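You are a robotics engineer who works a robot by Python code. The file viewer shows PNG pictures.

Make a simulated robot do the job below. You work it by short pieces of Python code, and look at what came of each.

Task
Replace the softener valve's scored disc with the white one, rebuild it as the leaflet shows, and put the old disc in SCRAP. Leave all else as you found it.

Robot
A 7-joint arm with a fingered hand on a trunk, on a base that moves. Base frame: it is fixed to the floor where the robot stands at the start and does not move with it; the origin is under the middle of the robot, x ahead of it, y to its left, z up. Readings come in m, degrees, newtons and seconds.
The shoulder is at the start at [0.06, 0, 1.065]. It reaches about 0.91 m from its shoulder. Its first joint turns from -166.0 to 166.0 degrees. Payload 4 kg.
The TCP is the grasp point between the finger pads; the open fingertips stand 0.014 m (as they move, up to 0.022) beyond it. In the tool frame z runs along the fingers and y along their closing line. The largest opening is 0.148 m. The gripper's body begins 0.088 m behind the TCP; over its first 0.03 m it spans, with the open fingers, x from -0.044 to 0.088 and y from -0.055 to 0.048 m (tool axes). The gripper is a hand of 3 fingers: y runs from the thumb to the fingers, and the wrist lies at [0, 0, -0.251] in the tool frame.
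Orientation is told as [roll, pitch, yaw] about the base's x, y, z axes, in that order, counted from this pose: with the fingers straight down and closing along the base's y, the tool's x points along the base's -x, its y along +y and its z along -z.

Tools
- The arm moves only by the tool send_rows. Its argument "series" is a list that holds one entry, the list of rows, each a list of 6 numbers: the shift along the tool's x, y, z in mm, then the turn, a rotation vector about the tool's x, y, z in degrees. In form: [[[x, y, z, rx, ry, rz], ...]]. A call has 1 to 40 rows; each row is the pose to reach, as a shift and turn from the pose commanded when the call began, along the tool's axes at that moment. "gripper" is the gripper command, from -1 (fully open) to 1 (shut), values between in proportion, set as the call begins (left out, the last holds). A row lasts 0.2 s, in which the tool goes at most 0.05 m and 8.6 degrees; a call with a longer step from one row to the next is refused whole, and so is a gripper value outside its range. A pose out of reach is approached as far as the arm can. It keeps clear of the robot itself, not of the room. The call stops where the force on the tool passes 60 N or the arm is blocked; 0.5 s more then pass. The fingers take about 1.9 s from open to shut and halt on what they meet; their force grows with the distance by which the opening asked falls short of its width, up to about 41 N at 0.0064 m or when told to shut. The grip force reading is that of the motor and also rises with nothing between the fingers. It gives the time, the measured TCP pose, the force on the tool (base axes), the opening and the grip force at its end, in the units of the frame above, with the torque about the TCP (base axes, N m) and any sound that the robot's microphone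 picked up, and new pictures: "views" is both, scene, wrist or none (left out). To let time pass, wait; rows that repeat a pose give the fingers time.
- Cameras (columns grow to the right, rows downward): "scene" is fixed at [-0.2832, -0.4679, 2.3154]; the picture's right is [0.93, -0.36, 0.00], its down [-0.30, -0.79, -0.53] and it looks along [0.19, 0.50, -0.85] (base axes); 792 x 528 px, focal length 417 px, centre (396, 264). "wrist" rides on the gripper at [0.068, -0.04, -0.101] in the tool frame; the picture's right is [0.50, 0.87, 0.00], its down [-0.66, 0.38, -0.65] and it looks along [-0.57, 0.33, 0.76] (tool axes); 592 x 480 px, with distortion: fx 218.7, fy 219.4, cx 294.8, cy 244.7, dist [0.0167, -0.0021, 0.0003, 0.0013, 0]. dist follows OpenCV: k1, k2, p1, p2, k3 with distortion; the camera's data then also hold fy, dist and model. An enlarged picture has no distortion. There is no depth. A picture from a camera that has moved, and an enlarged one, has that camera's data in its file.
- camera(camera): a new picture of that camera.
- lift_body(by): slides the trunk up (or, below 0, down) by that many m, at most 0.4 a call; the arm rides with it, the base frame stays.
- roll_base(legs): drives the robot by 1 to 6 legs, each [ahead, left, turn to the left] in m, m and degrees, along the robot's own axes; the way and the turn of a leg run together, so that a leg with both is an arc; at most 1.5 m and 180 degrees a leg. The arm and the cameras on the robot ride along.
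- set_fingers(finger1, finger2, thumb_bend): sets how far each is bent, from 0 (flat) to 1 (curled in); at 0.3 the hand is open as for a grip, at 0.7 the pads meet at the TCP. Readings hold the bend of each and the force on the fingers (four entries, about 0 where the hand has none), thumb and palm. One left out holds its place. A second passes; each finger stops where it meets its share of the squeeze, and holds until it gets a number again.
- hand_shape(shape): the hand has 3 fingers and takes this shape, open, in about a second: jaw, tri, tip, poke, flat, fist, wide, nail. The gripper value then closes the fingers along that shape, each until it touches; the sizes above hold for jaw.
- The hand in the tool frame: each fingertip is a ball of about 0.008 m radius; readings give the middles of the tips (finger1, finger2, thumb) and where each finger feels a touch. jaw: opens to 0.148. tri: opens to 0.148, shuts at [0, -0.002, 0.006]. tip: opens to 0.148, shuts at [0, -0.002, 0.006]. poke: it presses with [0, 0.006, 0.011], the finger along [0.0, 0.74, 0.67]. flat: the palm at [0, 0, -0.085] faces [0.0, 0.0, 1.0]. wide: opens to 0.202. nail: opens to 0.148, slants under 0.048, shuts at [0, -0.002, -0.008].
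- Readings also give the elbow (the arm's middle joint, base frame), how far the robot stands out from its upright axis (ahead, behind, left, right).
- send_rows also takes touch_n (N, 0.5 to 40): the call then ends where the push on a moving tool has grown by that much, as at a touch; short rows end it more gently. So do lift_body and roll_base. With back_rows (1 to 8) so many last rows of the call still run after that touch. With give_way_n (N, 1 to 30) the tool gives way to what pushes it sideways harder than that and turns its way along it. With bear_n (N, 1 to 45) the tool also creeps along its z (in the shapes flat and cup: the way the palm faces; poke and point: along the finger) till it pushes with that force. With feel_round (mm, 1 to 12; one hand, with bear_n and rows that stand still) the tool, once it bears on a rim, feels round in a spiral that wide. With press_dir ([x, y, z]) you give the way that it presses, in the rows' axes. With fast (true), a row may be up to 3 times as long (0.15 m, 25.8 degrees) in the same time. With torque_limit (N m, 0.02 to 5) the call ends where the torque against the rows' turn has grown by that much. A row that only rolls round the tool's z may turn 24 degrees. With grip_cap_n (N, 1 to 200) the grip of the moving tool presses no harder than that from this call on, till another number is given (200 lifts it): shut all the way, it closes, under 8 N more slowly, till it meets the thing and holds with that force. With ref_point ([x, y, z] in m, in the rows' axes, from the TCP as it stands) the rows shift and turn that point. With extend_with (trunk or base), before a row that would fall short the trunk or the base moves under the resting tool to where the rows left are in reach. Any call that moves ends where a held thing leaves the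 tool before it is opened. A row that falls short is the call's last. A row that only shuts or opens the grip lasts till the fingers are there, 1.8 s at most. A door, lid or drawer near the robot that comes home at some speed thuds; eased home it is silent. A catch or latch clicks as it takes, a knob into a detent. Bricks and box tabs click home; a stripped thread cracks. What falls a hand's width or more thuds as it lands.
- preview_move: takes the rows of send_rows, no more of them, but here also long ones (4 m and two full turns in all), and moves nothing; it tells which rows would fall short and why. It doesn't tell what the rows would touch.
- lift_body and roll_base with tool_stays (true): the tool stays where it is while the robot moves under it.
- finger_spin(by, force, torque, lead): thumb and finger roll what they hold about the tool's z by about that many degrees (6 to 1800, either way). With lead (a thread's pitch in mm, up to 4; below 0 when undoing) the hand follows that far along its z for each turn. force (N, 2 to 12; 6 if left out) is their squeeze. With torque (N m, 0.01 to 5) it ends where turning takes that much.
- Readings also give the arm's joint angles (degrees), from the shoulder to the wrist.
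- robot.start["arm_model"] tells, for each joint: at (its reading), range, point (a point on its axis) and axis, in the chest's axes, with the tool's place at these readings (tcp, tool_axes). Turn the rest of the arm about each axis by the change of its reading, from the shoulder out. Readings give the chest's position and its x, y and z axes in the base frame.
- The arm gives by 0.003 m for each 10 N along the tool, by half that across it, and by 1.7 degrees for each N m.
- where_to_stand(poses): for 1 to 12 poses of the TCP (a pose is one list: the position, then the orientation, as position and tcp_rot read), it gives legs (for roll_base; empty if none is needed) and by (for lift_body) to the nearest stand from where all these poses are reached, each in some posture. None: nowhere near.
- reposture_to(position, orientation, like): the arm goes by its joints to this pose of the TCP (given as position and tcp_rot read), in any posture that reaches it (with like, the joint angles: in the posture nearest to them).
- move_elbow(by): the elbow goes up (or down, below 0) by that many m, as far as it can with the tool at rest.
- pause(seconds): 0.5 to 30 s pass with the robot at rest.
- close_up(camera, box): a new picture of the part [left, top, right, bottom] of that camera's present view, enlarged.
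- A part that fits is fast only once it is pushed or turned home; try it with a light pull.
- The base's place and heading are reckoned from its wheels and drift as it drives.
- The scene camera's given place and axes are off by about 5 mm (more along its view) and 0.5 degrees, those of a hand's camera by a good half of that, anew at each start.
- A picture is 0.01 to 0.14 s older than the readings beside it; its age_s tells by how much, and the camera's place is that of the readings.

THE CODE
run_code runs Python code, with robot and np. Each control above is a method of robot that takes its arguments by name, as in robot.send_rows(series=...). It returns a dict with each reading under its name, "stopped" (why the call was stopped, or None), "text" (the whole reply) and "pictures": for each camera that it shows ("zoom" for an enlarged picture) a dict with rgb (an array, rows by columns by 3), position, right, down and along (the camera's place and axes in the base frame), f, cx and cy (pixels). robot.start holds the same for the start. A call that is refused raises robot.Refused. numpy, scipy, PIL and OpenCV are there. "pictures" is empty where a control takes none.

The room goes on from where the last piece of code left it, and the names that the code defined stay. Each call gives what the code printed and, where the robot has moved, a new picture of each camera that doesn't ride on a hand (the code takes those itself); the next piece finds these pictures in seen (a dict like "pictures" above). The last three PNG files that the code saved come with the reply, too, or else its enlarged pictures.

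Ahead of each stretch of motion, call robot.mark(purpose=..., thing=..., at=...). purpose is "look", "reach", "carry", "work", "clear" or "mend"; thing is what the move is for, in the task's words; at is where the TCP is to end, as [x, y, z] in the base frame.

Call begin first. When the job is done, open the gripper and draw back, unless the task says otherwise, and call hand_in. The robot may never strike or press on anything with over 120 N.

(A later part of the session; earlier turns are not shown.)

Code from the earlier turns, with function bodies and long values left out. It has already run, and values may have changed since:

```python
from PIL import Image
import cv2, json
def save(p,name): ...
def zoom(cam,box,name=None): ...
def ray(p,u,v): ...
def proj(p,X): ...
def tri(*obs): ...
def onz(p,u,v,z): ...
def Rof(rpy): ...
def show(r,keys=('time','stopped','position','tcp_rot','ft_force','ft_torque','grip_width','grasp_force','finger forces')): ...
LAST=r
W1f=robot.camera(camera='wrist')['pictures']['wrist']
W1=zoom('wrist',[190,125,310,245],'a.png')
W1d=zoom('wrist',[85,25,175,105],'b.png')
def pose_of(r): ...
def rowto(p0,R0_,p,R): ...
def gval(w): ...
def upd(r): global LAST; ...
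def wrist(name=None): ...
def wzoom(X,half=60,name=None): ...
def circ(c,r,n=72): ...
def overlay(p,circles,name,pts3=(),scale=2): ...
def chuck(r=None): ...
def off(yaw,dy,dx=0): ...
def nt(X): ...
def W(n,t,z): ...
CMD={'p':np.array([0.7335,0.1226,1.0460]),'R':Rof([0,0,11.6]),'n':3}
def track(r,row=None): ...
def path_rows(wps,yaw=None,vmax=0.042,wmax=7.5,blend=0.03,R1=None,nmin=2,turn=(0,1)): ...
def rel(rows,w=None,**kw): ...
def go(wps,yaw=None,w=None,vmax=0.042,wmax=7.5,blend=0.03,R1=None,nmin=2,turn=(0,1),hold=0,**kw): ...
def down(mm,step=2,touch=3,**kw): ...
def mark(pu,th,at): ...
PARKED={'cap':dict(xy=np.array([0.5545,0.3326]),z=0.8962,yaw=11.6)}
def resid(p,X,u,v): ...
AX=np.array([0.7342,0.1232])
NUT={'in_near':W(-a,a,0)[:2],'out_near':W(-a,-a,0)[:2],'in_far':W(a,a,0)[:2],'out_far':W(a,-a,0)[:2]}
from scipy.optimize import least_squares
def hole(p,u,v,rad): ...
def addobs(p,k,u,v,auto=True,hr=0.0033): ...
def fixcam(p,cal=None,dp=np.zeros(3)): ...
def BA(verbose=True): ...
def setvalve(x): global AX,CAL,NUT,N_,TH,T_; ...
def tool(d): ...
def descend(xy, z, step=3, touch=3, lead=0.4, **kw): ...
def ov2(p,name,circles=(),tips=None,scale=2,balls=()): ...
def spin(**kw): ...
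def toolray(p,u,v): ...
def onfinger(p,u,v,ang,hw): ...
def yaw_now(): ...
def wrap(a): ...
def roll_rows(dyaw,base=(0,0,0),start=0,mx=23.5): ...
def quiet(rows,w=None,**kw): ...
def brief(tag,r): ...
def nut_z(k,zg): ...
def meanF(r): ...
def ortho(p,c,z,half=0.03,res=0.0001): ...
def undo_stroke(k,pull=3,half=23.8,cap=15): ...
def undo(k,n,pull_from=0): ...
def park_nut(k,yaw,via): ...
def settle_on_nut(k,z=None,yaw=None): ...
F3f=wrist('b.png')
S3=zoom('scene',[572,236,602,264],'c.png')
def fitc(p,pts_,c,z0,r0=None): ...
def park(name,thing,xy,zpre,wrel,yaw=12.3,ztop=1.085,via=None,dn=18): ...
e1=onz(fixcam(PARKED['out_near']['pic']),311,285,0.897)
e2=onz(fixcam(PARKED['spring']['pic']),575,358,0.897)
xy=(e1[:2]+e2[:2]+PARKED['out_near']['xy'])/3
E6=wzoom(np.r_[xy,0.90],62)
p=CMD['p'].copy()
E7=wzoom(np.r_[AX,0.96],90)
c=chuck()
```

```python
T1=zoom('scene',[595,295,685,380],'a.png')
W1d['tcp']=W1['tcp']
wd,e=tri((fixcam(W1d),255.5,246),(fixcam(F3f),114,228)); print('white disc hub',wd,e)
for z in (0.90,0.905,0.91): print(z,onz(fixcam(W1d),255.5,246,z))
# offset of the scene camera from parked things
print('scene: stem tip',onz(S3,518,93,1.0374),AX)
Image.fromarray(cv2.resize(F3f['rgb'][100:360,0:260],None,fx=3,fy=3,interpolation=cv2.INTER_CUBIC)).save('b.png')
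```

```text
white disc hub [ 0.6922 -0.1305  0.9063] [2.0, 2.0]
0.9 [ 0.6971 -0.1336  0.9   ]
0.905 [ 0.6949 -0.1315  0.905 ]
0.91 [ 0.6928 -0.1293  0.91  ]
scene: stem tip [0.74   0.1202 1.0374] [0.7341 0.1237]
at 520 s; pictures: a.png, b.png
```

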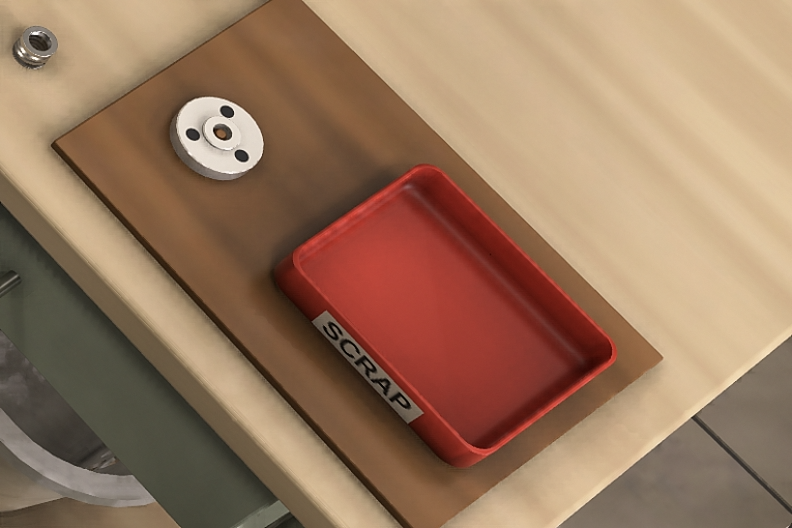

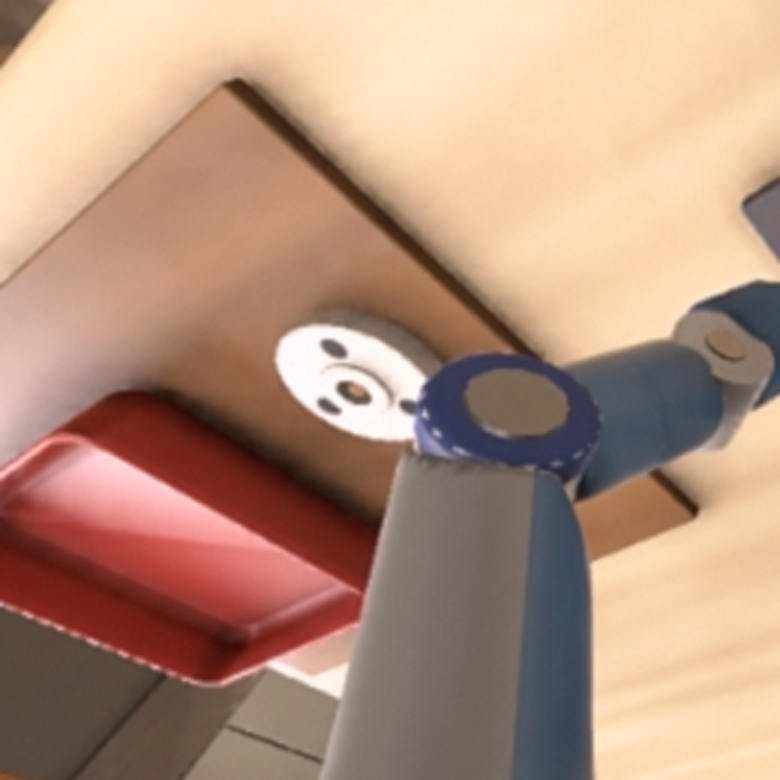

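```python
def px(u,v): return (u+0.5)/3-0.5, 100+(v+0.5)/3-0.5
wd,e=tri((fixcam(W1d),255.5,246),(fixcam(F3f),*px(351,391))); print('white disc hub',wd,e)
sd=onz(T1,222.5,133,wd[2]); offs=wd-sd; print('scene offset',offs,'spring',onz(T1,39,41,0.901),PARKED['spring']['xy'])
T1c=dict(T1); T1c['position']=T1['position']+offs
print('rim corner near-left',tri((T1c,295,258),(fixcam(F3f),*px(68,433))))
print('rim corner far-right',tri((T1c,615,354),(fixcam(F3f),*px(210,685))))
print('board corner',tri((T1c,53,146),(fixcam(F3f),*px(224,84)),(fixcam(W1f),171,28)))
for z in (0.92,0.93):
    cs=np.array([onz(T1c,u,v,z) for u,v in [(295,258),(425,165),(615,354),(482,454)]]); print(z,cs.mean(0),[nt(c_) for c_ in cs])
print(nt(wd))
```

```text
white disc hub [ 0.6945 -0.1316  0.9042] [0.7, 0.7]
scene offset [-0.0047  0.006  -0.    ] spring [ 0.6345 -0.0456  0.901 ] [ 0.6322 -0.0414]
rim corner near-left (array([ 0.6739, -0.2156,  0.9192]), [0.7, 0.7])
rim corner far-right (array([ 0.8103, -0.327 ,  0.9162]), [0.8, 0.8])
Traceback (most recent call last):
  File "code60", line 8, in <module>
    print('board corner',tri((T1c,53,146),(fixcam(F3f),*px(224,84)),(fixcam(W1f),171,28)))
                                                                     ~~~~~~^^^^^
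  File "code25", line 28, in fixcam
    R=p['tcp'][1]; dR=R@Rot.from_rotvec(cal[3:],degrees=True).as_matrix()@R.T
      ~^^^^^^^
KeyError: 'tcp'
at 520 s; pictures: none, as the robot has not moved
```

```python
TRAY=np.array([0.742,-0.268]); WD=np.array([0.6945,-0.1316])
mark('carry','scored disc',np.r_[TRAY,0.908])
p=CMD['p'].copy()
go([[p[0],p[1],1.085],np.r_[TRAY,1.04],np.r_[TRAY,0.94]],yaw=12.3,blend=0.022,vmax=0.038)
H1f=wrist('a.png'); S4=zoom('scene',[560,230,610,275],'b.png')
q=fixcam(H1f); 
```

```text
time: 521.6 | stopped: stopped in row 5: the held thing left the tool; the commanded pose is now the measured one | position: [0.7351, 0.1246, 1.034] | tcp_rot: [0.2, 0.1, 12.1] | ft_force: [-1.7, 0.6, 6.2] | ft_torque: [0.03, 0.01, 0.02] | grip_width: 0.0248 | grasp_force: 10.6 | finger forces: [5.4, 3.8, 0.0, 0.0, 2.6, 0.0]
   >> stopped in row 5: the held thing left the tool; the commanded pose is now the measured one
at 522 s; pictures: scene, a.png, b.png
```

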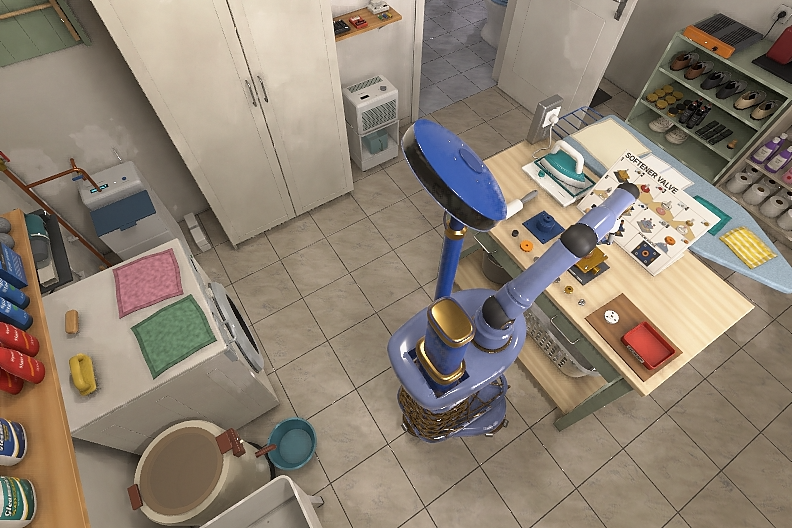

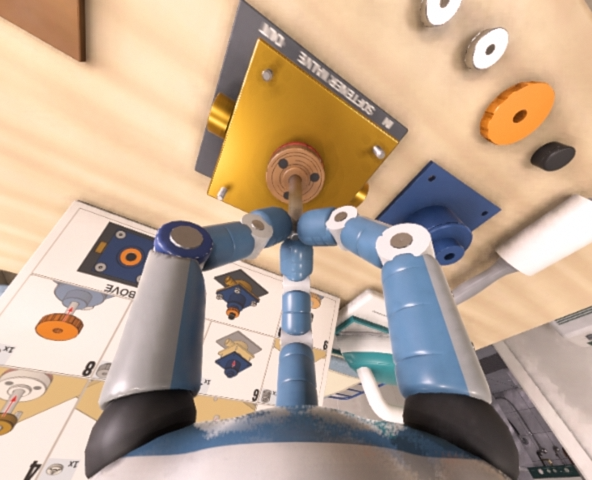

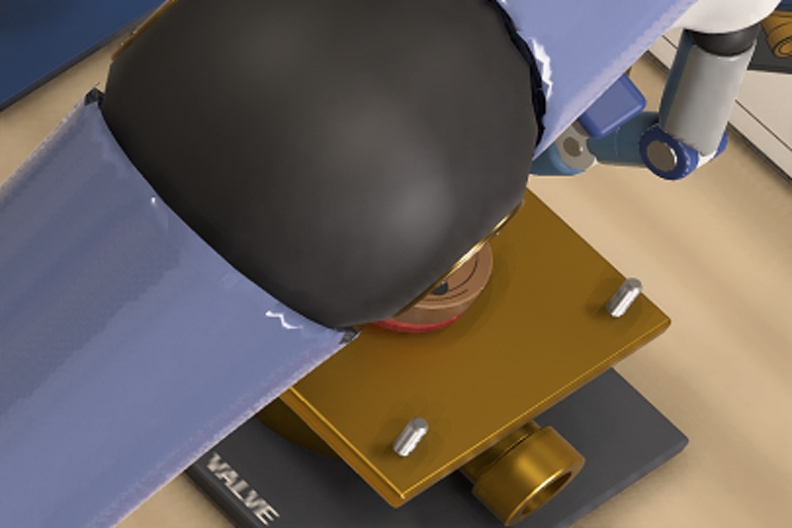

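```python
mark('mend','scored disc',np.r_[AX,0.9595])
rel([[0]*6],w=0.064)
go([np.r_[AX,0.9595]],yaw=12.3,vmax=0.018,hold=1)
E8=wzoom(np.r_[AX,0.958],80); ov2(E8,'a.png',[(*AX,0.959,0.025),(*AX,0.963,0.011),(*AX,0.948,0.025)],LAST['fingertips'])
```

```text
time: 524.0 | stopped: None | position: [0.7357, 0.126, 1.0353] | tcp_rot: [0.2, 0.1, 12.0] | ft_force: [1.1, -0.3, -0.1] | ft_torque: [0.04, 0.0, -0.01] | grip_width: 0.0628 | grasp_force: 0.0 | finger forces: [0.0, 0.0, 0.0, 0.1, 0.0, 0.0]
   >> mean force: [0.1, -0.05, 1.15]
   innov mm [0.6 1.4 1.3] cmd [0.7354 0.1253 1.0347]
time: 525.6 | stopped: None | position: [0.7345, 0.1241, 0.9577] | tcp_rot: [0.2, 0.1, 12.0] | ft_force: [0.7, 0.4, 0.7] | ft_torque: [0.0, 0.0, -0.01] | grip_width: 0.0628 | grasp_force: 0.1 | finger forces: [0.0, 0.1, 0.1, 0.1, 0.1, 0.0]
   innov mm [ 0.4  0.4 -1.8] cmd [0.7342 0.1238 0.9589]
at 526 s; pictures: scene, a.png
```

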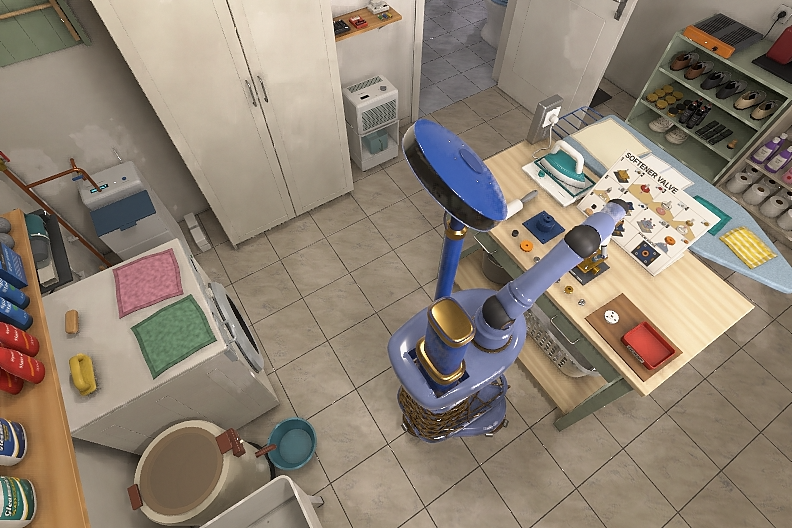

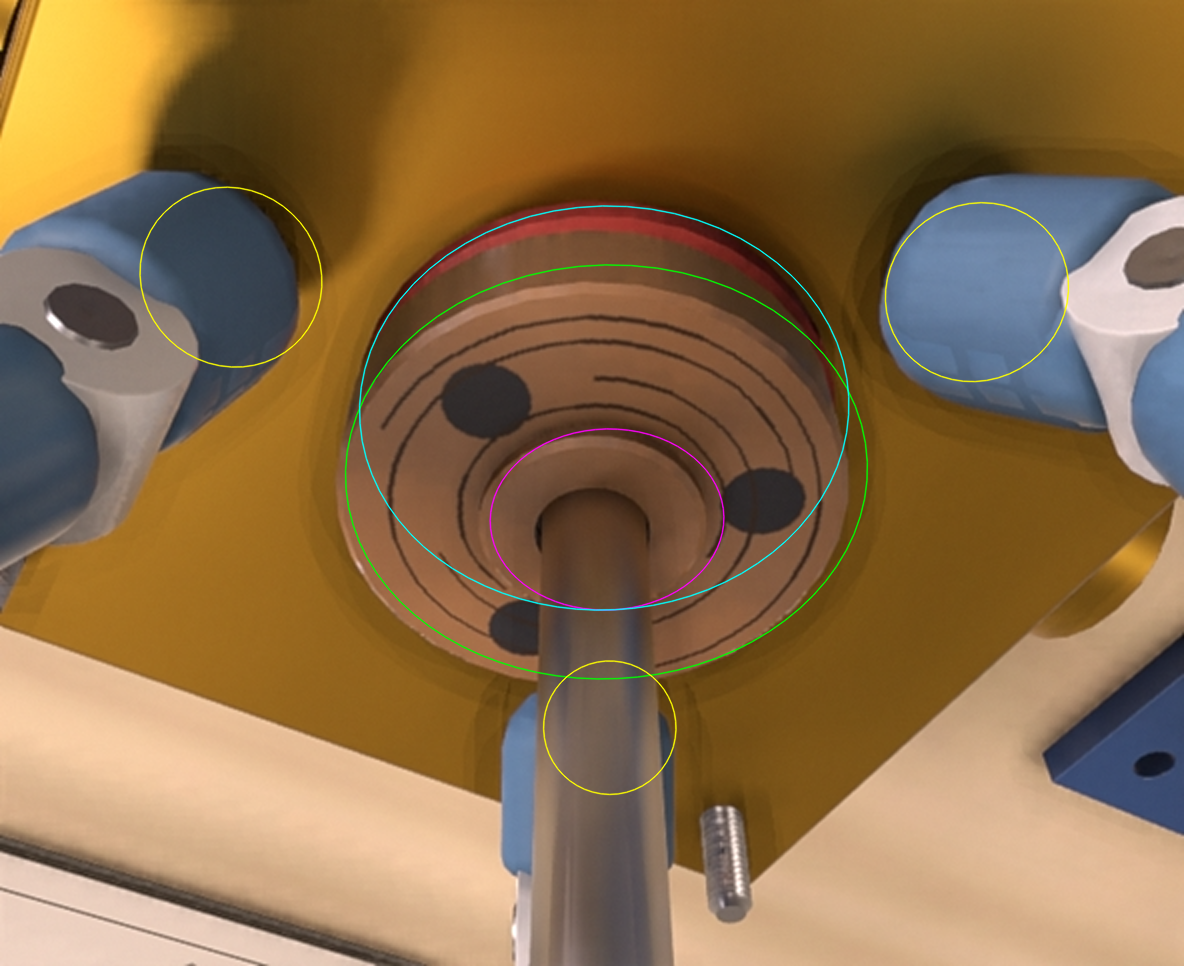

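```python
rel([[0,0,-0.5,0,0,0]]*1+[[0,0,-0.5,0,0,0]]*3,gripper=1,grip_cap_n=14); c=chuck(); print(LAST.get('touch'))
DISC_GRIP=dict(p=np.array(LAST['position']),cmd=CMD['p'].copy(),chuck=c[1])
E8=wzoom(np.r_[AX,0.958],80,'a.png')
if LAST['grasp_force']>6:
    r=rel([[0,0,-z,0,0,0] for z in (3,8,13,18,23,28)],touch_n=8)
    E9=wzoom(np.r_[AX,0.965],80,'b.png'); print(LAST.get('touch'))
```

```text
time: 527.6 | stopped: None | position: [0.734, 0.1237, 0.9585] | tcp_rot: [0.2, 0.1, 12.1] | ft_force: [0.5, -0.5, 0.2] | ft_torque: [-0.06, -0.01, 0.02] | grip_width: 0.044 | grasp_force: 14.0 | finger forces: [12.0, 11.8, 0.0, 0.1, 12.4, 0.0]
   >> mean force: [0.3, -0.05, -0.16]
   innov mm [-0.2 -0.1 -0.9] cmd [0.7342 0.1238 0.9591]
chuck tool [0.0001 0.0018 0.0058] dia 0.0431 world [0.7335 0.1255 0.9527] tips [[0.0264, 0.0153, 0.0062], [-0.0262, 0.0153, 0.006], [-0.0006, -0.0277, 0.0053]]
[[0.0208, 0.013, 0.0049], [-0.0209, 0.0137, 0.0053], [0.0, -0.023, 0.0045]]
time: 529.3 | stopped: None | position: [0.7342, 0.1239, 0.9872] | tcp_rot: [0.2, 0.1, 12.1] | ft_force: [0.1, 0.6, -0.2] | ft_torque: [-0.03, 0.0, -0.04] | grip_width: 0.044 | grasp_force: 14.1 | finger forces: [13.6, 13.1, 0.0, 0.0, 12.8, 0.1]
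   innov mm [-0.   0.2  0.1] cmd [0.7342 0.1238 0.9872]
[[0.0217, 0.013, 0.0052], [-0.0213, 0.0137, 0.0068], [0.0003, -0.0234, 0.0052]]
at 529 s; pictures: scene, a.png, b.png
```

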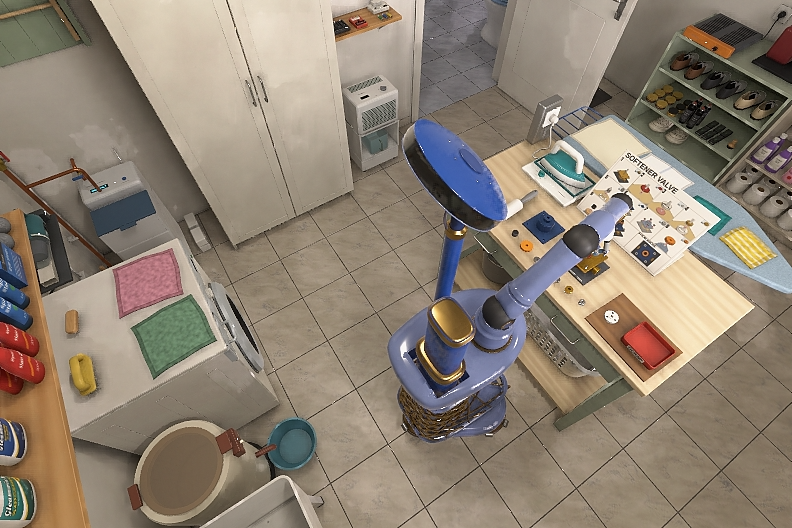

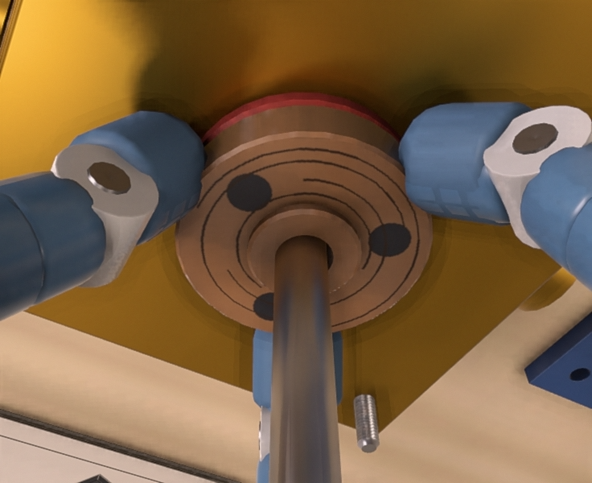

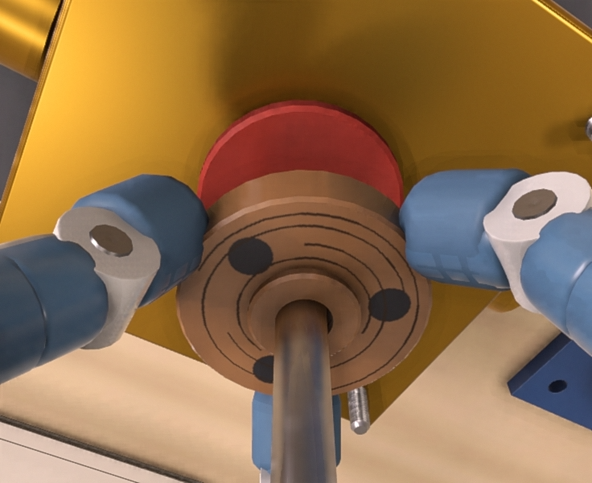

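```python
r=rel([[0,0,-5*i,0,0,0] for i in range(1,14)],touch_n=8)
if not r['stopped']:
    H0=wzoom(np.r_[AX,1.03],80,'c.png')
    mark('carry','scored disc',np.r_[TRAY,0.908])
    p=CMD['p'].copy()
    go([[p[0],p[1],1.08],np.r_[TRAY,1.04],np.r_[TRAY,0.94]],yaw=12.3,blend=0.022,vmax=0.038)
H1f=wrist('a.png'); S4=zoom('scene',[560,230,610,275],'b.png')
```

```text
time: 532.4 | stopped: None | position: [0.7348, 0.1234, 1.0515] | tcp_rot: [0.2, 0.1, 12.1] | ft_force: [-0.7, 0.2, -1.4] | ft_torque: [0.02, 0.01, 0.0] | grip_width: 0.0437 | grasp_force: 14.0 | finger forces: [14.4, 13.6, 0.0, 0.0, 11.6, 0.1]
   innov mm [ 0.5 -0.2 -0.7] cmd [0.7345 0.1236 1.052 ]
time: 536.8 | stopped: None | position: [0.7432, -0.2672, 0.9395] | tcp_rot: [-0.4, 0.1, 12.5] | ft_force: [-0.8, -0.1, 0.1] | ft_torque: [-0.01, 0.02, -0.04] | grip_width: 0.0429 | grasp_force: 14.6 | finger forces: [13.9, 14.4, 0.0, 0.0, 10.7, 0.0]
   innov mm [ 1.2  0.8 -0.5] cmd [ 0.7424 -0.2678  0.9399]
at 537 s; pictures: scene, c.png, a.png, b.png
```

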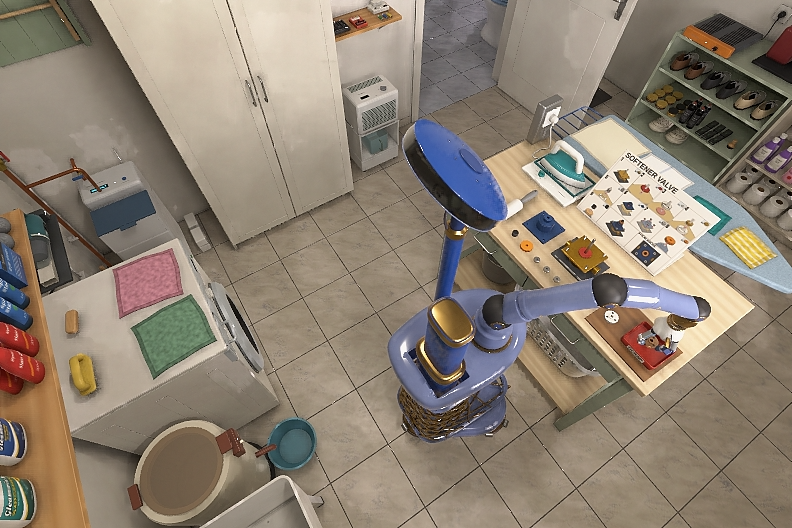

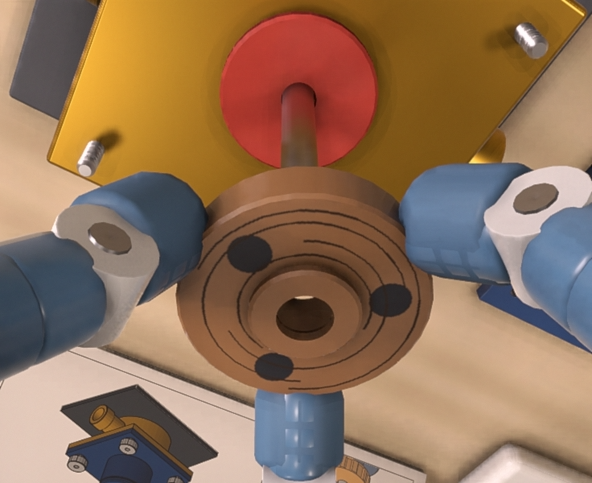

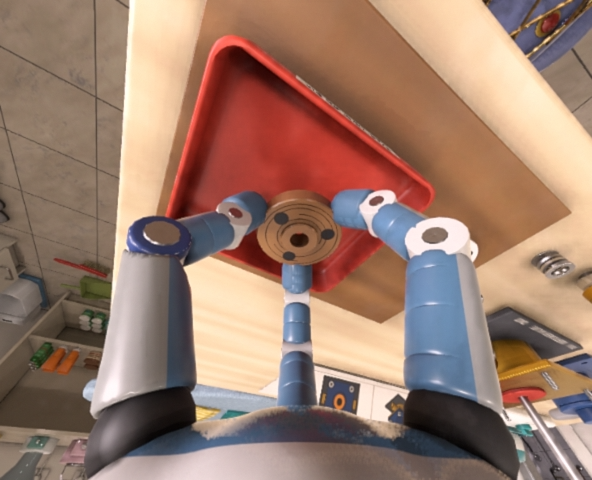

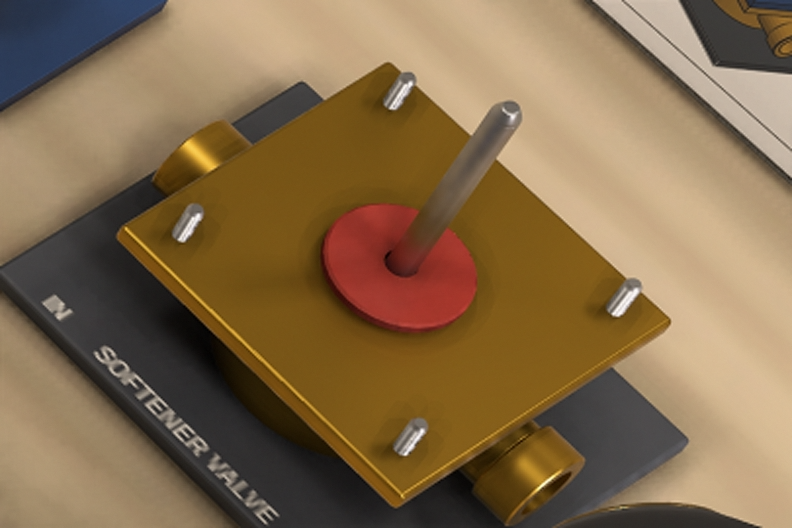

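```python
q=fixcam(H1f); pc=np.array(LAST['position'])
for z in (0.915,0.920):
  for nm,(u,v) in dict(near_wall1=(270,60),near_wall2=(400,163),right_wall=(205,90),right2=(175,195),left_wall=(350,272),far_wall=(250,268)).items():
    X=onz(q,u,v,z); print(z,nm,np.round((nt(X)-nt(pc))*1000,1))
```

```text
0.915 near_wall1 [-61.2 -48.8]
0.915 near_wall2 [-58.3  35.8]
0.915 right_wall [-35.8 -70.7]
0.915 right2 [ 28.9 -72.5]
0.915 left_wall [28.5 71. ]
0.915 far_wall [67.7 -4.6]
0.92 near_wall1 [-61.5 -48.4]
0.92 near_wall2 [-58.7  32.9]
0.92 right_wall [-37.1 -69.5]
0.92 right2 [ 25.1 -71.2]
0.92 left_wall [24.7 66.7]
0.92 far_wall [62.3 -6. ]
at 537 s; pictures: none, as the robot has not moved
```

```python
rel([[0,0,z,0,0,0] for z in (5,10,15,20,24,27,30,32,34,36,38,40,42)],touch_n=2.5)
mark('clear','scored disc',CMD['p'])
rel([[0]*6],w=0.056)
H2=wrist('a.png')
mark('reach','white disc',np.r_[WD,0.902])
p=CMD['p'].copy()
go([[p[0],p[1],0.975],np.r_[WD,0.975],np.r_[WD,0.928]],yaw=12.3,w=0.064,blend=0.025,vmax=0.035,hold=1)
H3=wzoom(np.r_[WD,0.90],90); ov2(H3,'b.png',[(*WD,0.9005,0.025),(*WD,0.9042,0.011),(*WD,0.8895,0.025)],LAST['fingertips'])
```

```text
time: 539.4 | stopped: stopped in row 10: the force on the tool changed by as much as was asked; the commanded pose now lies on the row's line, as far along as the tool got | position: [0.743, -0.2697, 0.9068] | tcp_rot: [-0.4, 0.0, 12.5] | ft_force: [0.5, 0.2, 1.3] | ft_torque: [0.02, -0.03, -0.03] | grip_width: 0.0424 | grasp_force: 14.2 | finger forces: [14.6, 16.5, 0.0, 0.1, 10.3, 0.1]
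   >> stopped in row 10: the force on the tool changed by as much as was asked; the commanded pose now lies on the row's line, as far along as the tool got
time: 540.7 | stopped: None | position: [0.743, -0.2696, 0.9069] | tcp_rot: [-0.4, 0.1, 12.5] | ft_force: [-0.3, 0.3, 1.1] | ft_torque: [0.01, -0.01, -0.01] | grip_width: 0.0582 | grasp_force: 0.1 | finger forces: [0.5, 0.6, 0.1, 0.0, 0.0, 0.0]
   >> mean force: [-0.08, -0.24, 1.32]
   innov mm [0.  0.1 0.1] cmd [ 0.743  -0.2697  0.9069]
time: 543.1 | stopped: None | position: [0.6945, -0.1286, 0.929] | tcp_rot: [0.3, 0.0, 12.5] | ft_force: [-0.8, 0.7, 0.0] | ft_torque: [-0.02, 0.03, 0.01] | grip_width: 0.0631 | grasp_force: 0.1 | finger forces: [0.0, 0.0, 0.0, 0.0, 0.0, 0.0]
   innov mm [-0.  3.  1.] cmd [ 0.6945 -0.1306  0.9283]
at 543 s; pictures: scene, a.png, b.png
```

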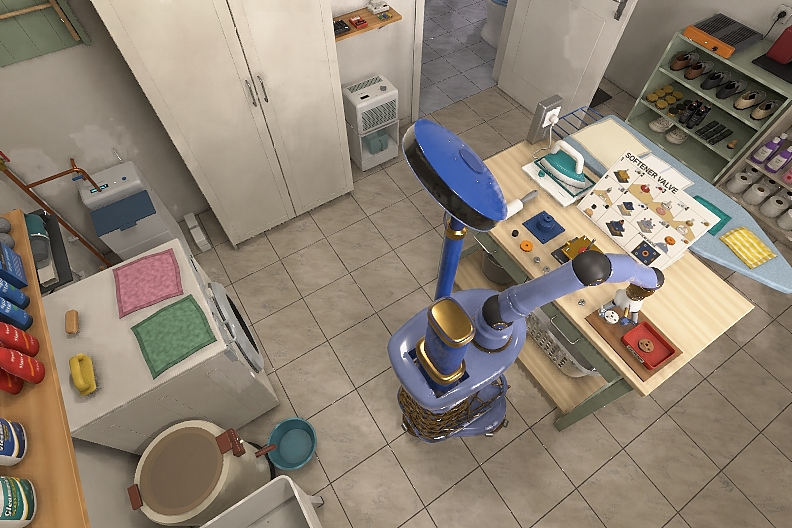

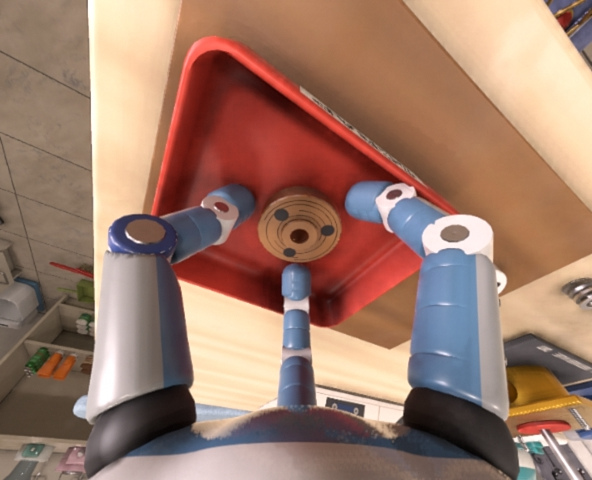

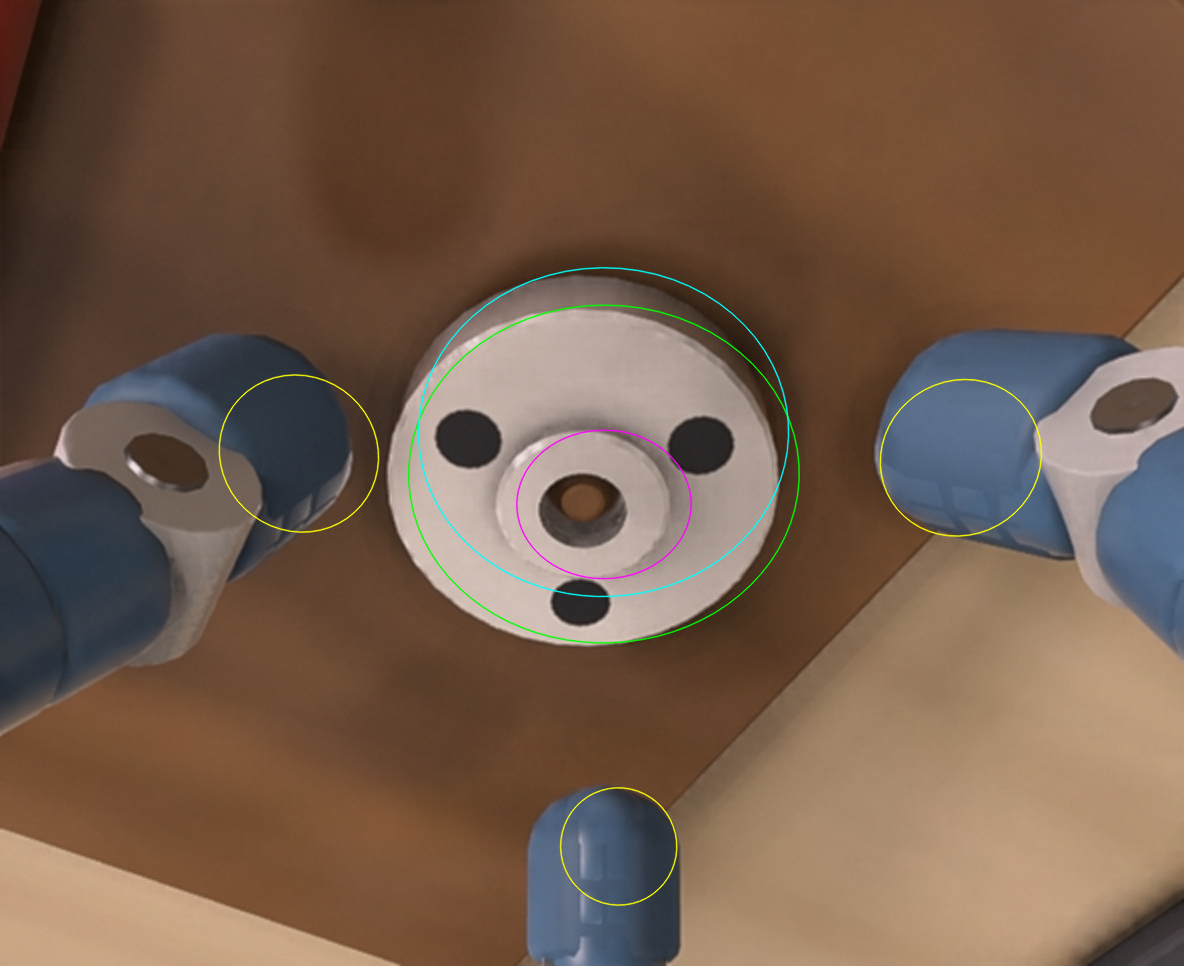

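```python
X=onz(fixcam(H3),291.3,255.3,0.9045); print(X)
WD=X[:2]
descend(WD,0.897,2.5,2.0)
rel([[0,0,-0.4,0,0,0]]*1+[[0,0,-0.4,0,0,0]]*3,gripper=1,grip_cap_n=14); c=chuck(); print(LAST.get('touch'))
H4=wzoom(np.r_[WD,0.90],80,'a.png')
```

```text
[ 0.6965 -0.1333  0.9045]
time: 546.0 | stopped: stopped in row 12: the force on the tool changed by as much as was asked; the commanded pose now lies on the row's line, as far along as the tool got | position: [0.6961, -0.1337, 0.9037] | tcp_rot: [0.4, 0.0, 12.5] | ft_force: [-0.5, 0.2, 0.9] | ft_torque: [0.0, 0.02, -0.04] | grip_width: 0.0631 | grasp_force: 0.0 | finger forces: [0.9, 0.1, 0.0, 0.0, 0.0, 0.0]
   >> stopped in row 12: the force on the tool changed by as much as was asked; the commanded pose now lies on the row's line, as far along as the tool got
time: 548.0 | stopped: None | position: [0.6979, -0.1347, 0.9025] | tcp_rot: [0.3, 0.0, 12.5] | ft_force: [-0.1, -0.2, 0.6] | ft_torque: [-0.05, 0.02, 0.01] | grip_width: 0.0445 | grasp_force: 13.9 | finger forces: [12.5, 12.4, 0.0, 0.0, 11.5, 0.0]
   >> mean force: [0.16, 0.36, -0.18]
   innov mm [ 1.8 -1.  -1.6] cmd [ 0.697  -0.1342  0.9033]
chuck tool [0.0009 0.0017 0.0054] dia 0.0439 world [ 0.6967 -0.1332  0.8971] tips [[0.027, 0.0164, 0.0063], [-0.0264, 0.0141, 0.0052], [-0.0002, -0.0282, 0.0047]]
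[[0.0224, 0.0119, 0.0061], [-0.0204, 0.0109, 0.0045], [0.0013, -0.0228, 0.0052]]
at 548 s; pictures: scene, a.png
```

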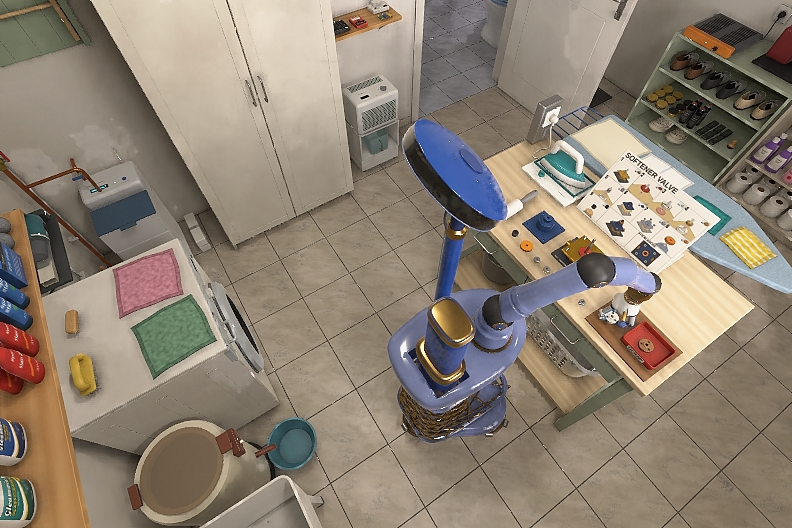

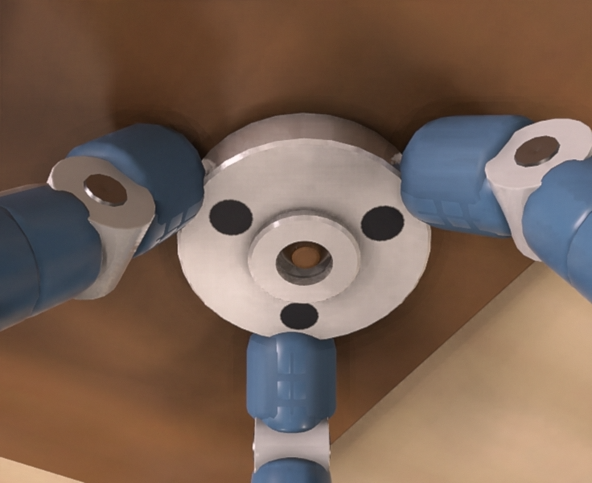

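```python
mark('carry','white disc',np.r_[AX,0.9605])
r=rel([[0,0,-z,0,0,0] for z in (3,8,13,18,23)],touch_n=8)
H5=wzoom(np.r_[WD,0.91],80,'c.png')
if not r['stopped']:
    p=CMD['p'].copy()
    go([[p[0],p[1],1.0],W(-0.02,-0.12,1.09),W(0,0,1.09),W(0,0,1.062)],yaw=12.3,blend=0.035,vmax=0.036,hold=1)
    chuck()
    I1=wzoom(np.r_[AX,1.01],110); I1f=wrist()
    ov2(I1,'a.png',[(*AX,0.948,0.025),(*AX,1.0374,0.0025)]+[(*NUT[k],0.961,0.002) for k in NUT])
```

```text
time: 549.3 | stopped: None | position: [0.6955, -0.1356, 0.9294] | tcp_rot: [0.3, -0.1, 12.5] | ft_force: [-0.6, 0.1, -0.6] | ft_torque: [-0.01, 0.0, 0.02] | grip_width: 0.0435 | grasp_force: 14.5 | finger forces: [13.3, 12.1, 0.0, 0.1, 12.3, 0.0]
   innov mm [-1.5 -1.3  3.1] cmd [ 0.6965 -0.1348  0.9273]
time: 552.9 | stopped: None | position: [0.7367, 0.1246, 1.0607] | tcp_rot: [0.1, -0.1, 11.9] | ft_force: [-0.7, -0.2, -0.6] | ft_torque: [0.02, -0.01, -0.02] | grip_width: 0.0435 | grasp_force: 13.9 | finger forces: [12.9, 11.9, 0.0, 0.0, 11.9, 0.1]
   innov mm [ 2.6  0.9 -1.3] cmd [0.7349 0.1239 1.0616]
chuck tool [0.0008 0.0014 0.0051] dia 0.0433 world [0.7356 0.1259 1.0556] tips [[0.0269, 0.0156, 0.006], [-0.0253, 0.0155, 0.0047], [-0.0002, -0.0282, 0.0047]]
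at 553 s; pictures: scene, c.png, a.png
```

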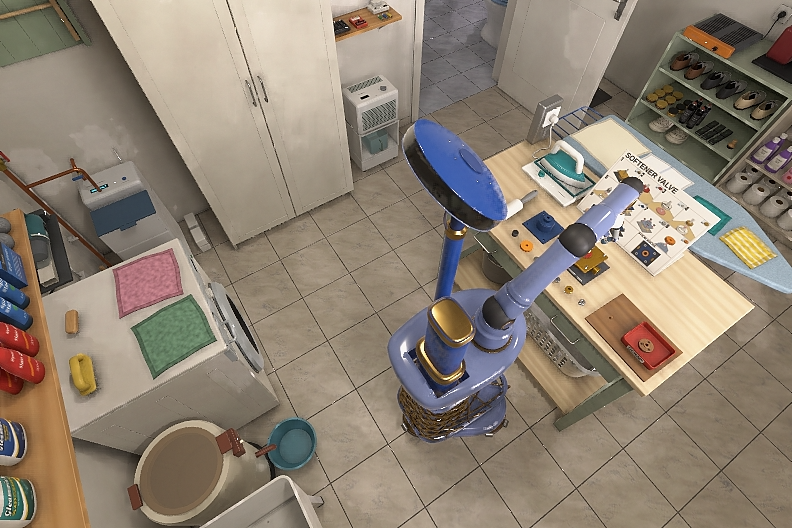

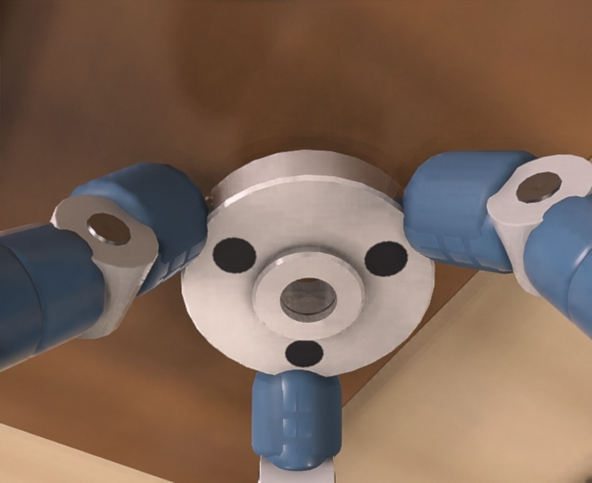

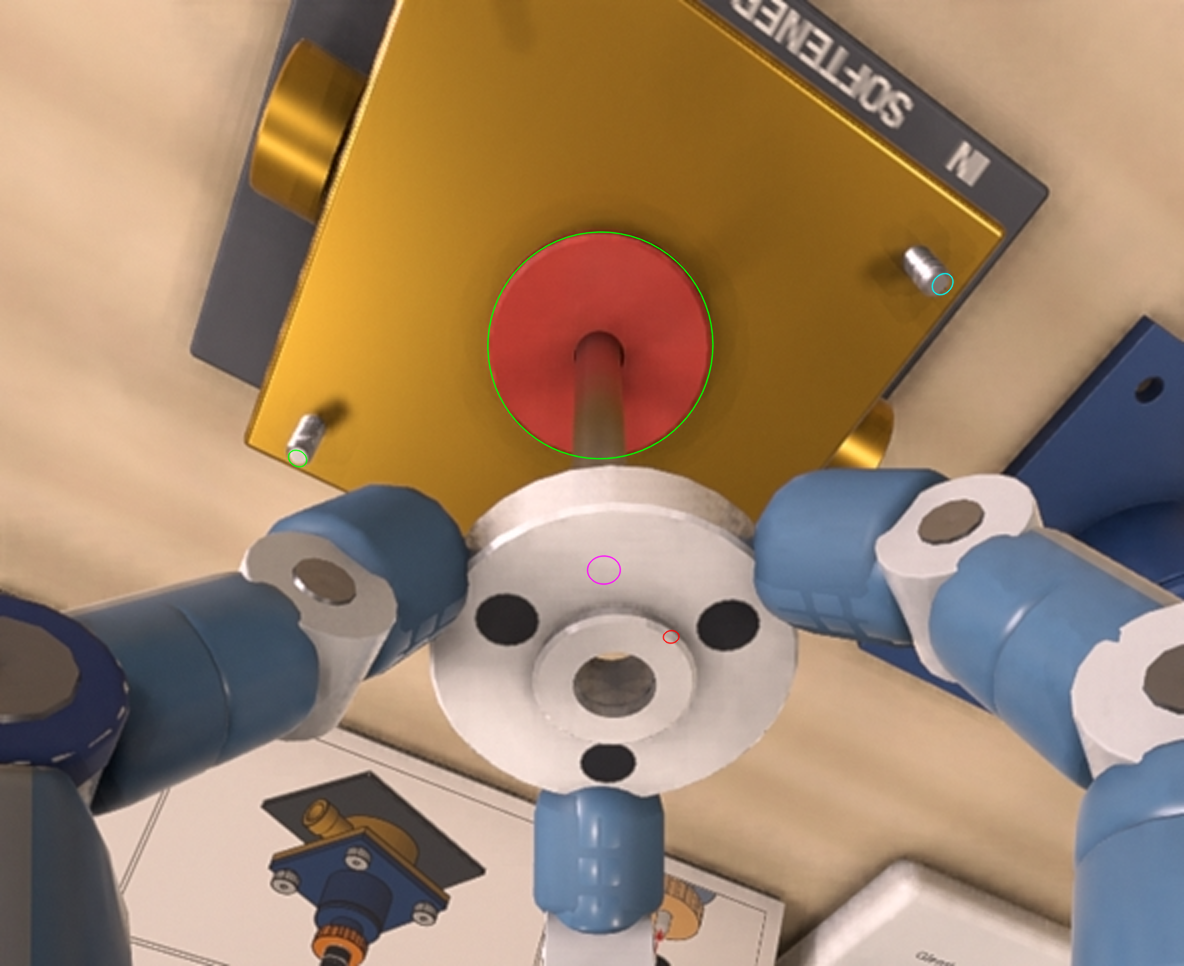

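```python
def circ3(P_):
    A=np.c_[2*P_[:,:2],np.ones(len(P_))]; s=np.linalg.lstsq(A,(P_[:,:2]**2).sum(1),rcond=None)[0]; return s[:2],np.sqrt(s[2]+s[0]**2+s[1]**2)
def dots(p,uvs,rad,rho=None,z=None):
    q=fixcam(p); uvs=[hole(p,u,v,rad) for u,v in uvs]
    if z is None:
        z=least_squares(lambda z_:(circ3(np.array([onz(q,u,v,z_[0]) for u,v in uvs]))[1]-rho)*1000,[p['tcp'][0][2]]).x[0]
    P_=np.array([onz(q,u,v,z) for u,v in uvs]); c,r_=circ3(P_)
    print('centre',c,'z',round(z,4),'rho',round(r_,5),'sides',np.round(np.linalg.norm(P_-np.roll(P_,1,0),axis=1)*1000,2),'tool',p['tcp'][1].T@(np.r_[c,z]-p['tcp'][0])*1000)
    return c,z,r_
_,_,rho=dots(H3,[(234,219),(350,222),(290,301)],15,z=0.9010)
dots(H0,[(250,254),(390,300),(273,367)],18,rho=rho)
c,z,_=dots(I1,[(253,310),(364,312),(304,381)],13,rho=rho)
print('offset to axis mm',(AX-c)*1000)
```

```text
centre [ 0.697 -0.133] z 0.901 rho 0.01663 sides [28.93 28.7  28.76] tool [-1.5046 -5.003  27.9742]
centre [0.7351 0.1249] z 1.0511 rho 0.01663 sides [28.89 28.6  28.9 ] tool [-0.5879  1.4054  0.3681]
centre [0.7329 0.124 ] z 1.0655 rho 0.01663 sides [29.4  27.38 29.48] tool [ 3.8528  0.2321 -4.8336]
offset to axis mm [ 1.2331 -0.3696]
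at 553 s; pictures: none, as the robot has not moved
```

```python
def blob(p,u,v,rad):
    g=cv2.cvtColor(np.ascontiguousarray(p['rgb']).astype(np.uint8),cv2.COLOR_RGB2GRAY).astype(float)
    yy,xx=np.mgrid[:g.shape[0],:g.shape[1]]; d=np.hypot(xx-u,yy-v)
    core=np.median(g[d<0.4*rad]); ring=np.median(g[(d>1.25*rad)&(d<1.5*rad)])
    m=((g<(core+ring)/2)&(d<1.4*rad)).astype(np.uint8); n,lab=cv2.connectedComponents(m,connectivity=4); m=lab==lab[int(v),int(u)]
    return xx[m].mean(),yy[m].mean()
def p3p(p,uvs,rad,rho,z0):
    q=fixcam(p); uvs=[blob(p,u,v,rad) for u,v in uvs]; rs=[ray(q,u,v) for u,v in uvs]
    s0=[(z0-o[2])/d[2] for o,d in rs]
    def f(s):
        P_=np.array([o+si*d for (o,d),si in zip(rs,s)]); return (np.linalg.norm(P_-np.roll(P_,1,0),axis=1)-rho*3**.5)*1000
    s=least_squares(f,s0).x; P_=np.array([o+si*d for (o,d),si in zip(rs,s)]); n=np.cross(P_[1]-P_[0],P_[2]-P_[0]); n=n/np.linalg.norm(n)*np.sign(n[2])
    c=P_.mean(0); print(np.round(uvs,1).tolist(),'centre',c,'normal',n,'tool',p['tcp'][1].T@(c-p['tcp'][0])*1000); return c,n
p3p(H3,[(234,219),(350,222),(290,301)],15,rho,0.901)
p3p(H0,[(250,254),(390,300),(273,367)],19,rho,1.051)
p3p(H4,[(231,217),(383,222),(299,316)],19,rho,0.901)
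p3p(H5,[(234,255),(386,258),(304,353)],19,rho,0.928)
c,n=p3p(I1,[(253,310),(364,312),(304,381)],14,rho,1.06)
I2=wzoom(np.r_[AX,1.058],55); ov2(I2,'a.png',[(*c[:2],c[2],0.0248),(*c[:2],c[2]+0.004,0.011),(*c[:2],c[2]-0.011,0.025)])
```

```text
[[233.8, 219.1], [349.9, 222.4], [289.9, 300.9]] centre [ 0.6967 -0.1331  0.9013] normal [ 0.0036 -0.001   1.    ] tool [-1.1975 -5.0547 27.7113]
[[249.5, 253.9], [389.1, 299.9], [274.3, 366.9]] centre [0.7343 0.1243 1.0521] normal [-0.0059 -0.0043  1.    ] tool [ 0.2856  0.9882 -0.5929]
[[230.5, 217.0], [382.0, 223.0], [298.8, 315.7]] centre [ 0.6968 -0.1327  0.9025] normal [-0.0042 -0.0042  1.    ] tool [ 0.5928  2.2175 -0.0071]
[[234.0, 255.0], [385.6, 258.5], [303.8, 353.2]] centre [ 0.6955 -0.133   0.9274] normal [-0.0156  0.0007  0.9999] tool [-0.5223  2.539   2.0269]
[[253.0, 309.4], [363.5, 312.2], [303.6, 381.0]] centre [0.7345 0.1257 1.0607] normal [-0.0162  0.0047  0.9999] tool [1.8971 1.5359 0.0381]
at 553 s; pictures: a.png
```

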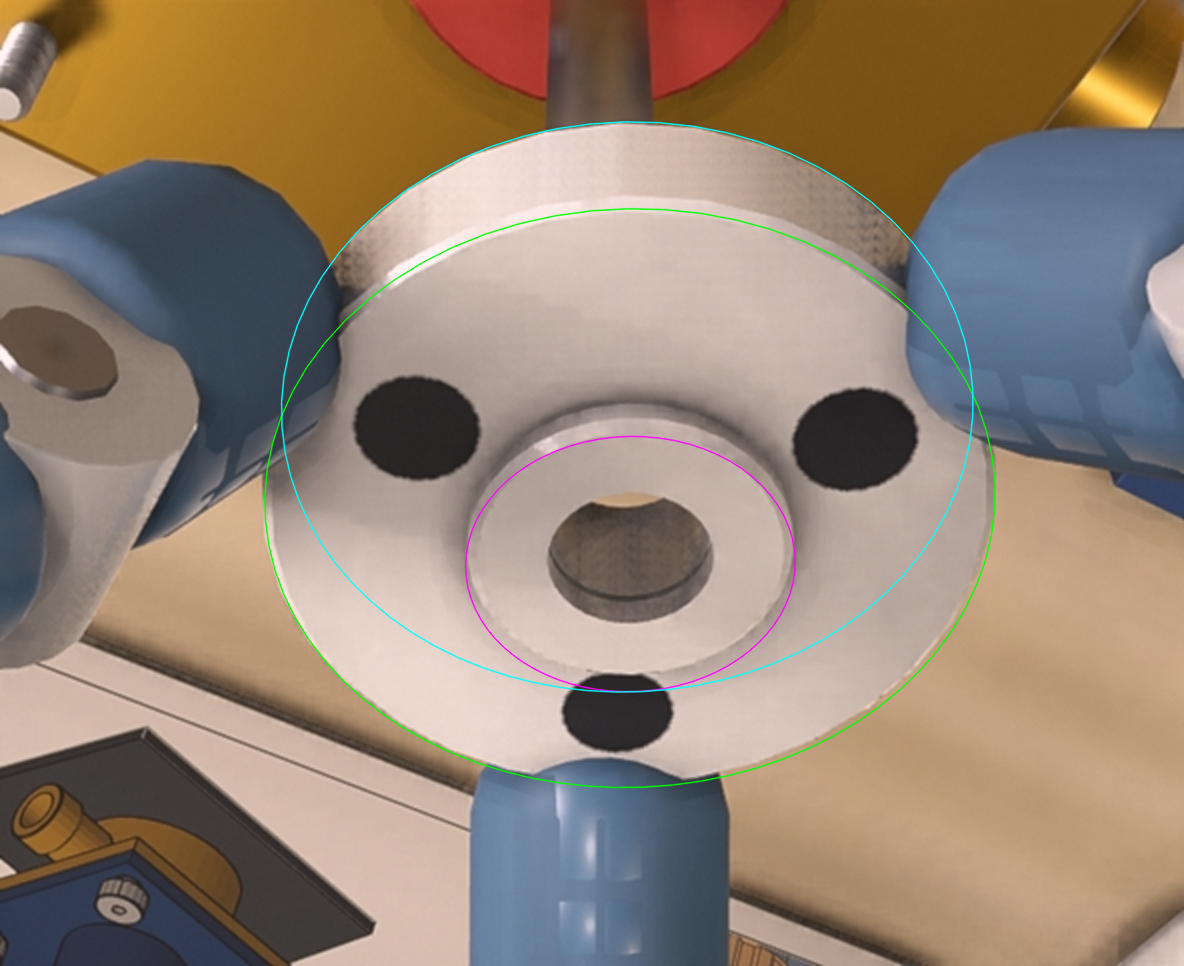

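```python
def insert(dxy,zs,touch=4,lead=8,**kw):
    rows=[list(tool([dxy[0]*min(1,z/lead),dxy[1]*min(1,z/lead),-z/1000]))+[0,0,0] for z in zs]
    return rel(rows,touch_n=touch,**kw)
r=insert([0,-0.0024],[3,7,11,15,19,23,27,31,36,41],touch=4)
I3=wzoom(np.r_[AX,1.01],90,'a.png')
```

```text
time: 555.4 | stopped: None | position: [0.736, 0.1219, 1.0227] | tcp_rot: [0.2, -0.2, 11.9] | ft_force: [1.4, 1.6, -0.1] | ft_torque: [0.01, 0.03, -0.01] | grip_width: 0.0436 | grasp_force: 14.5 | finger forces: [14.7, 13.4, 0.0, 0.0, 11.7, 0.2]
   innov mm [1.1 0.4 2.1] cmd [0.7352 0.1216 1.0212]
at 555 s; pictures: scene, a.png
```

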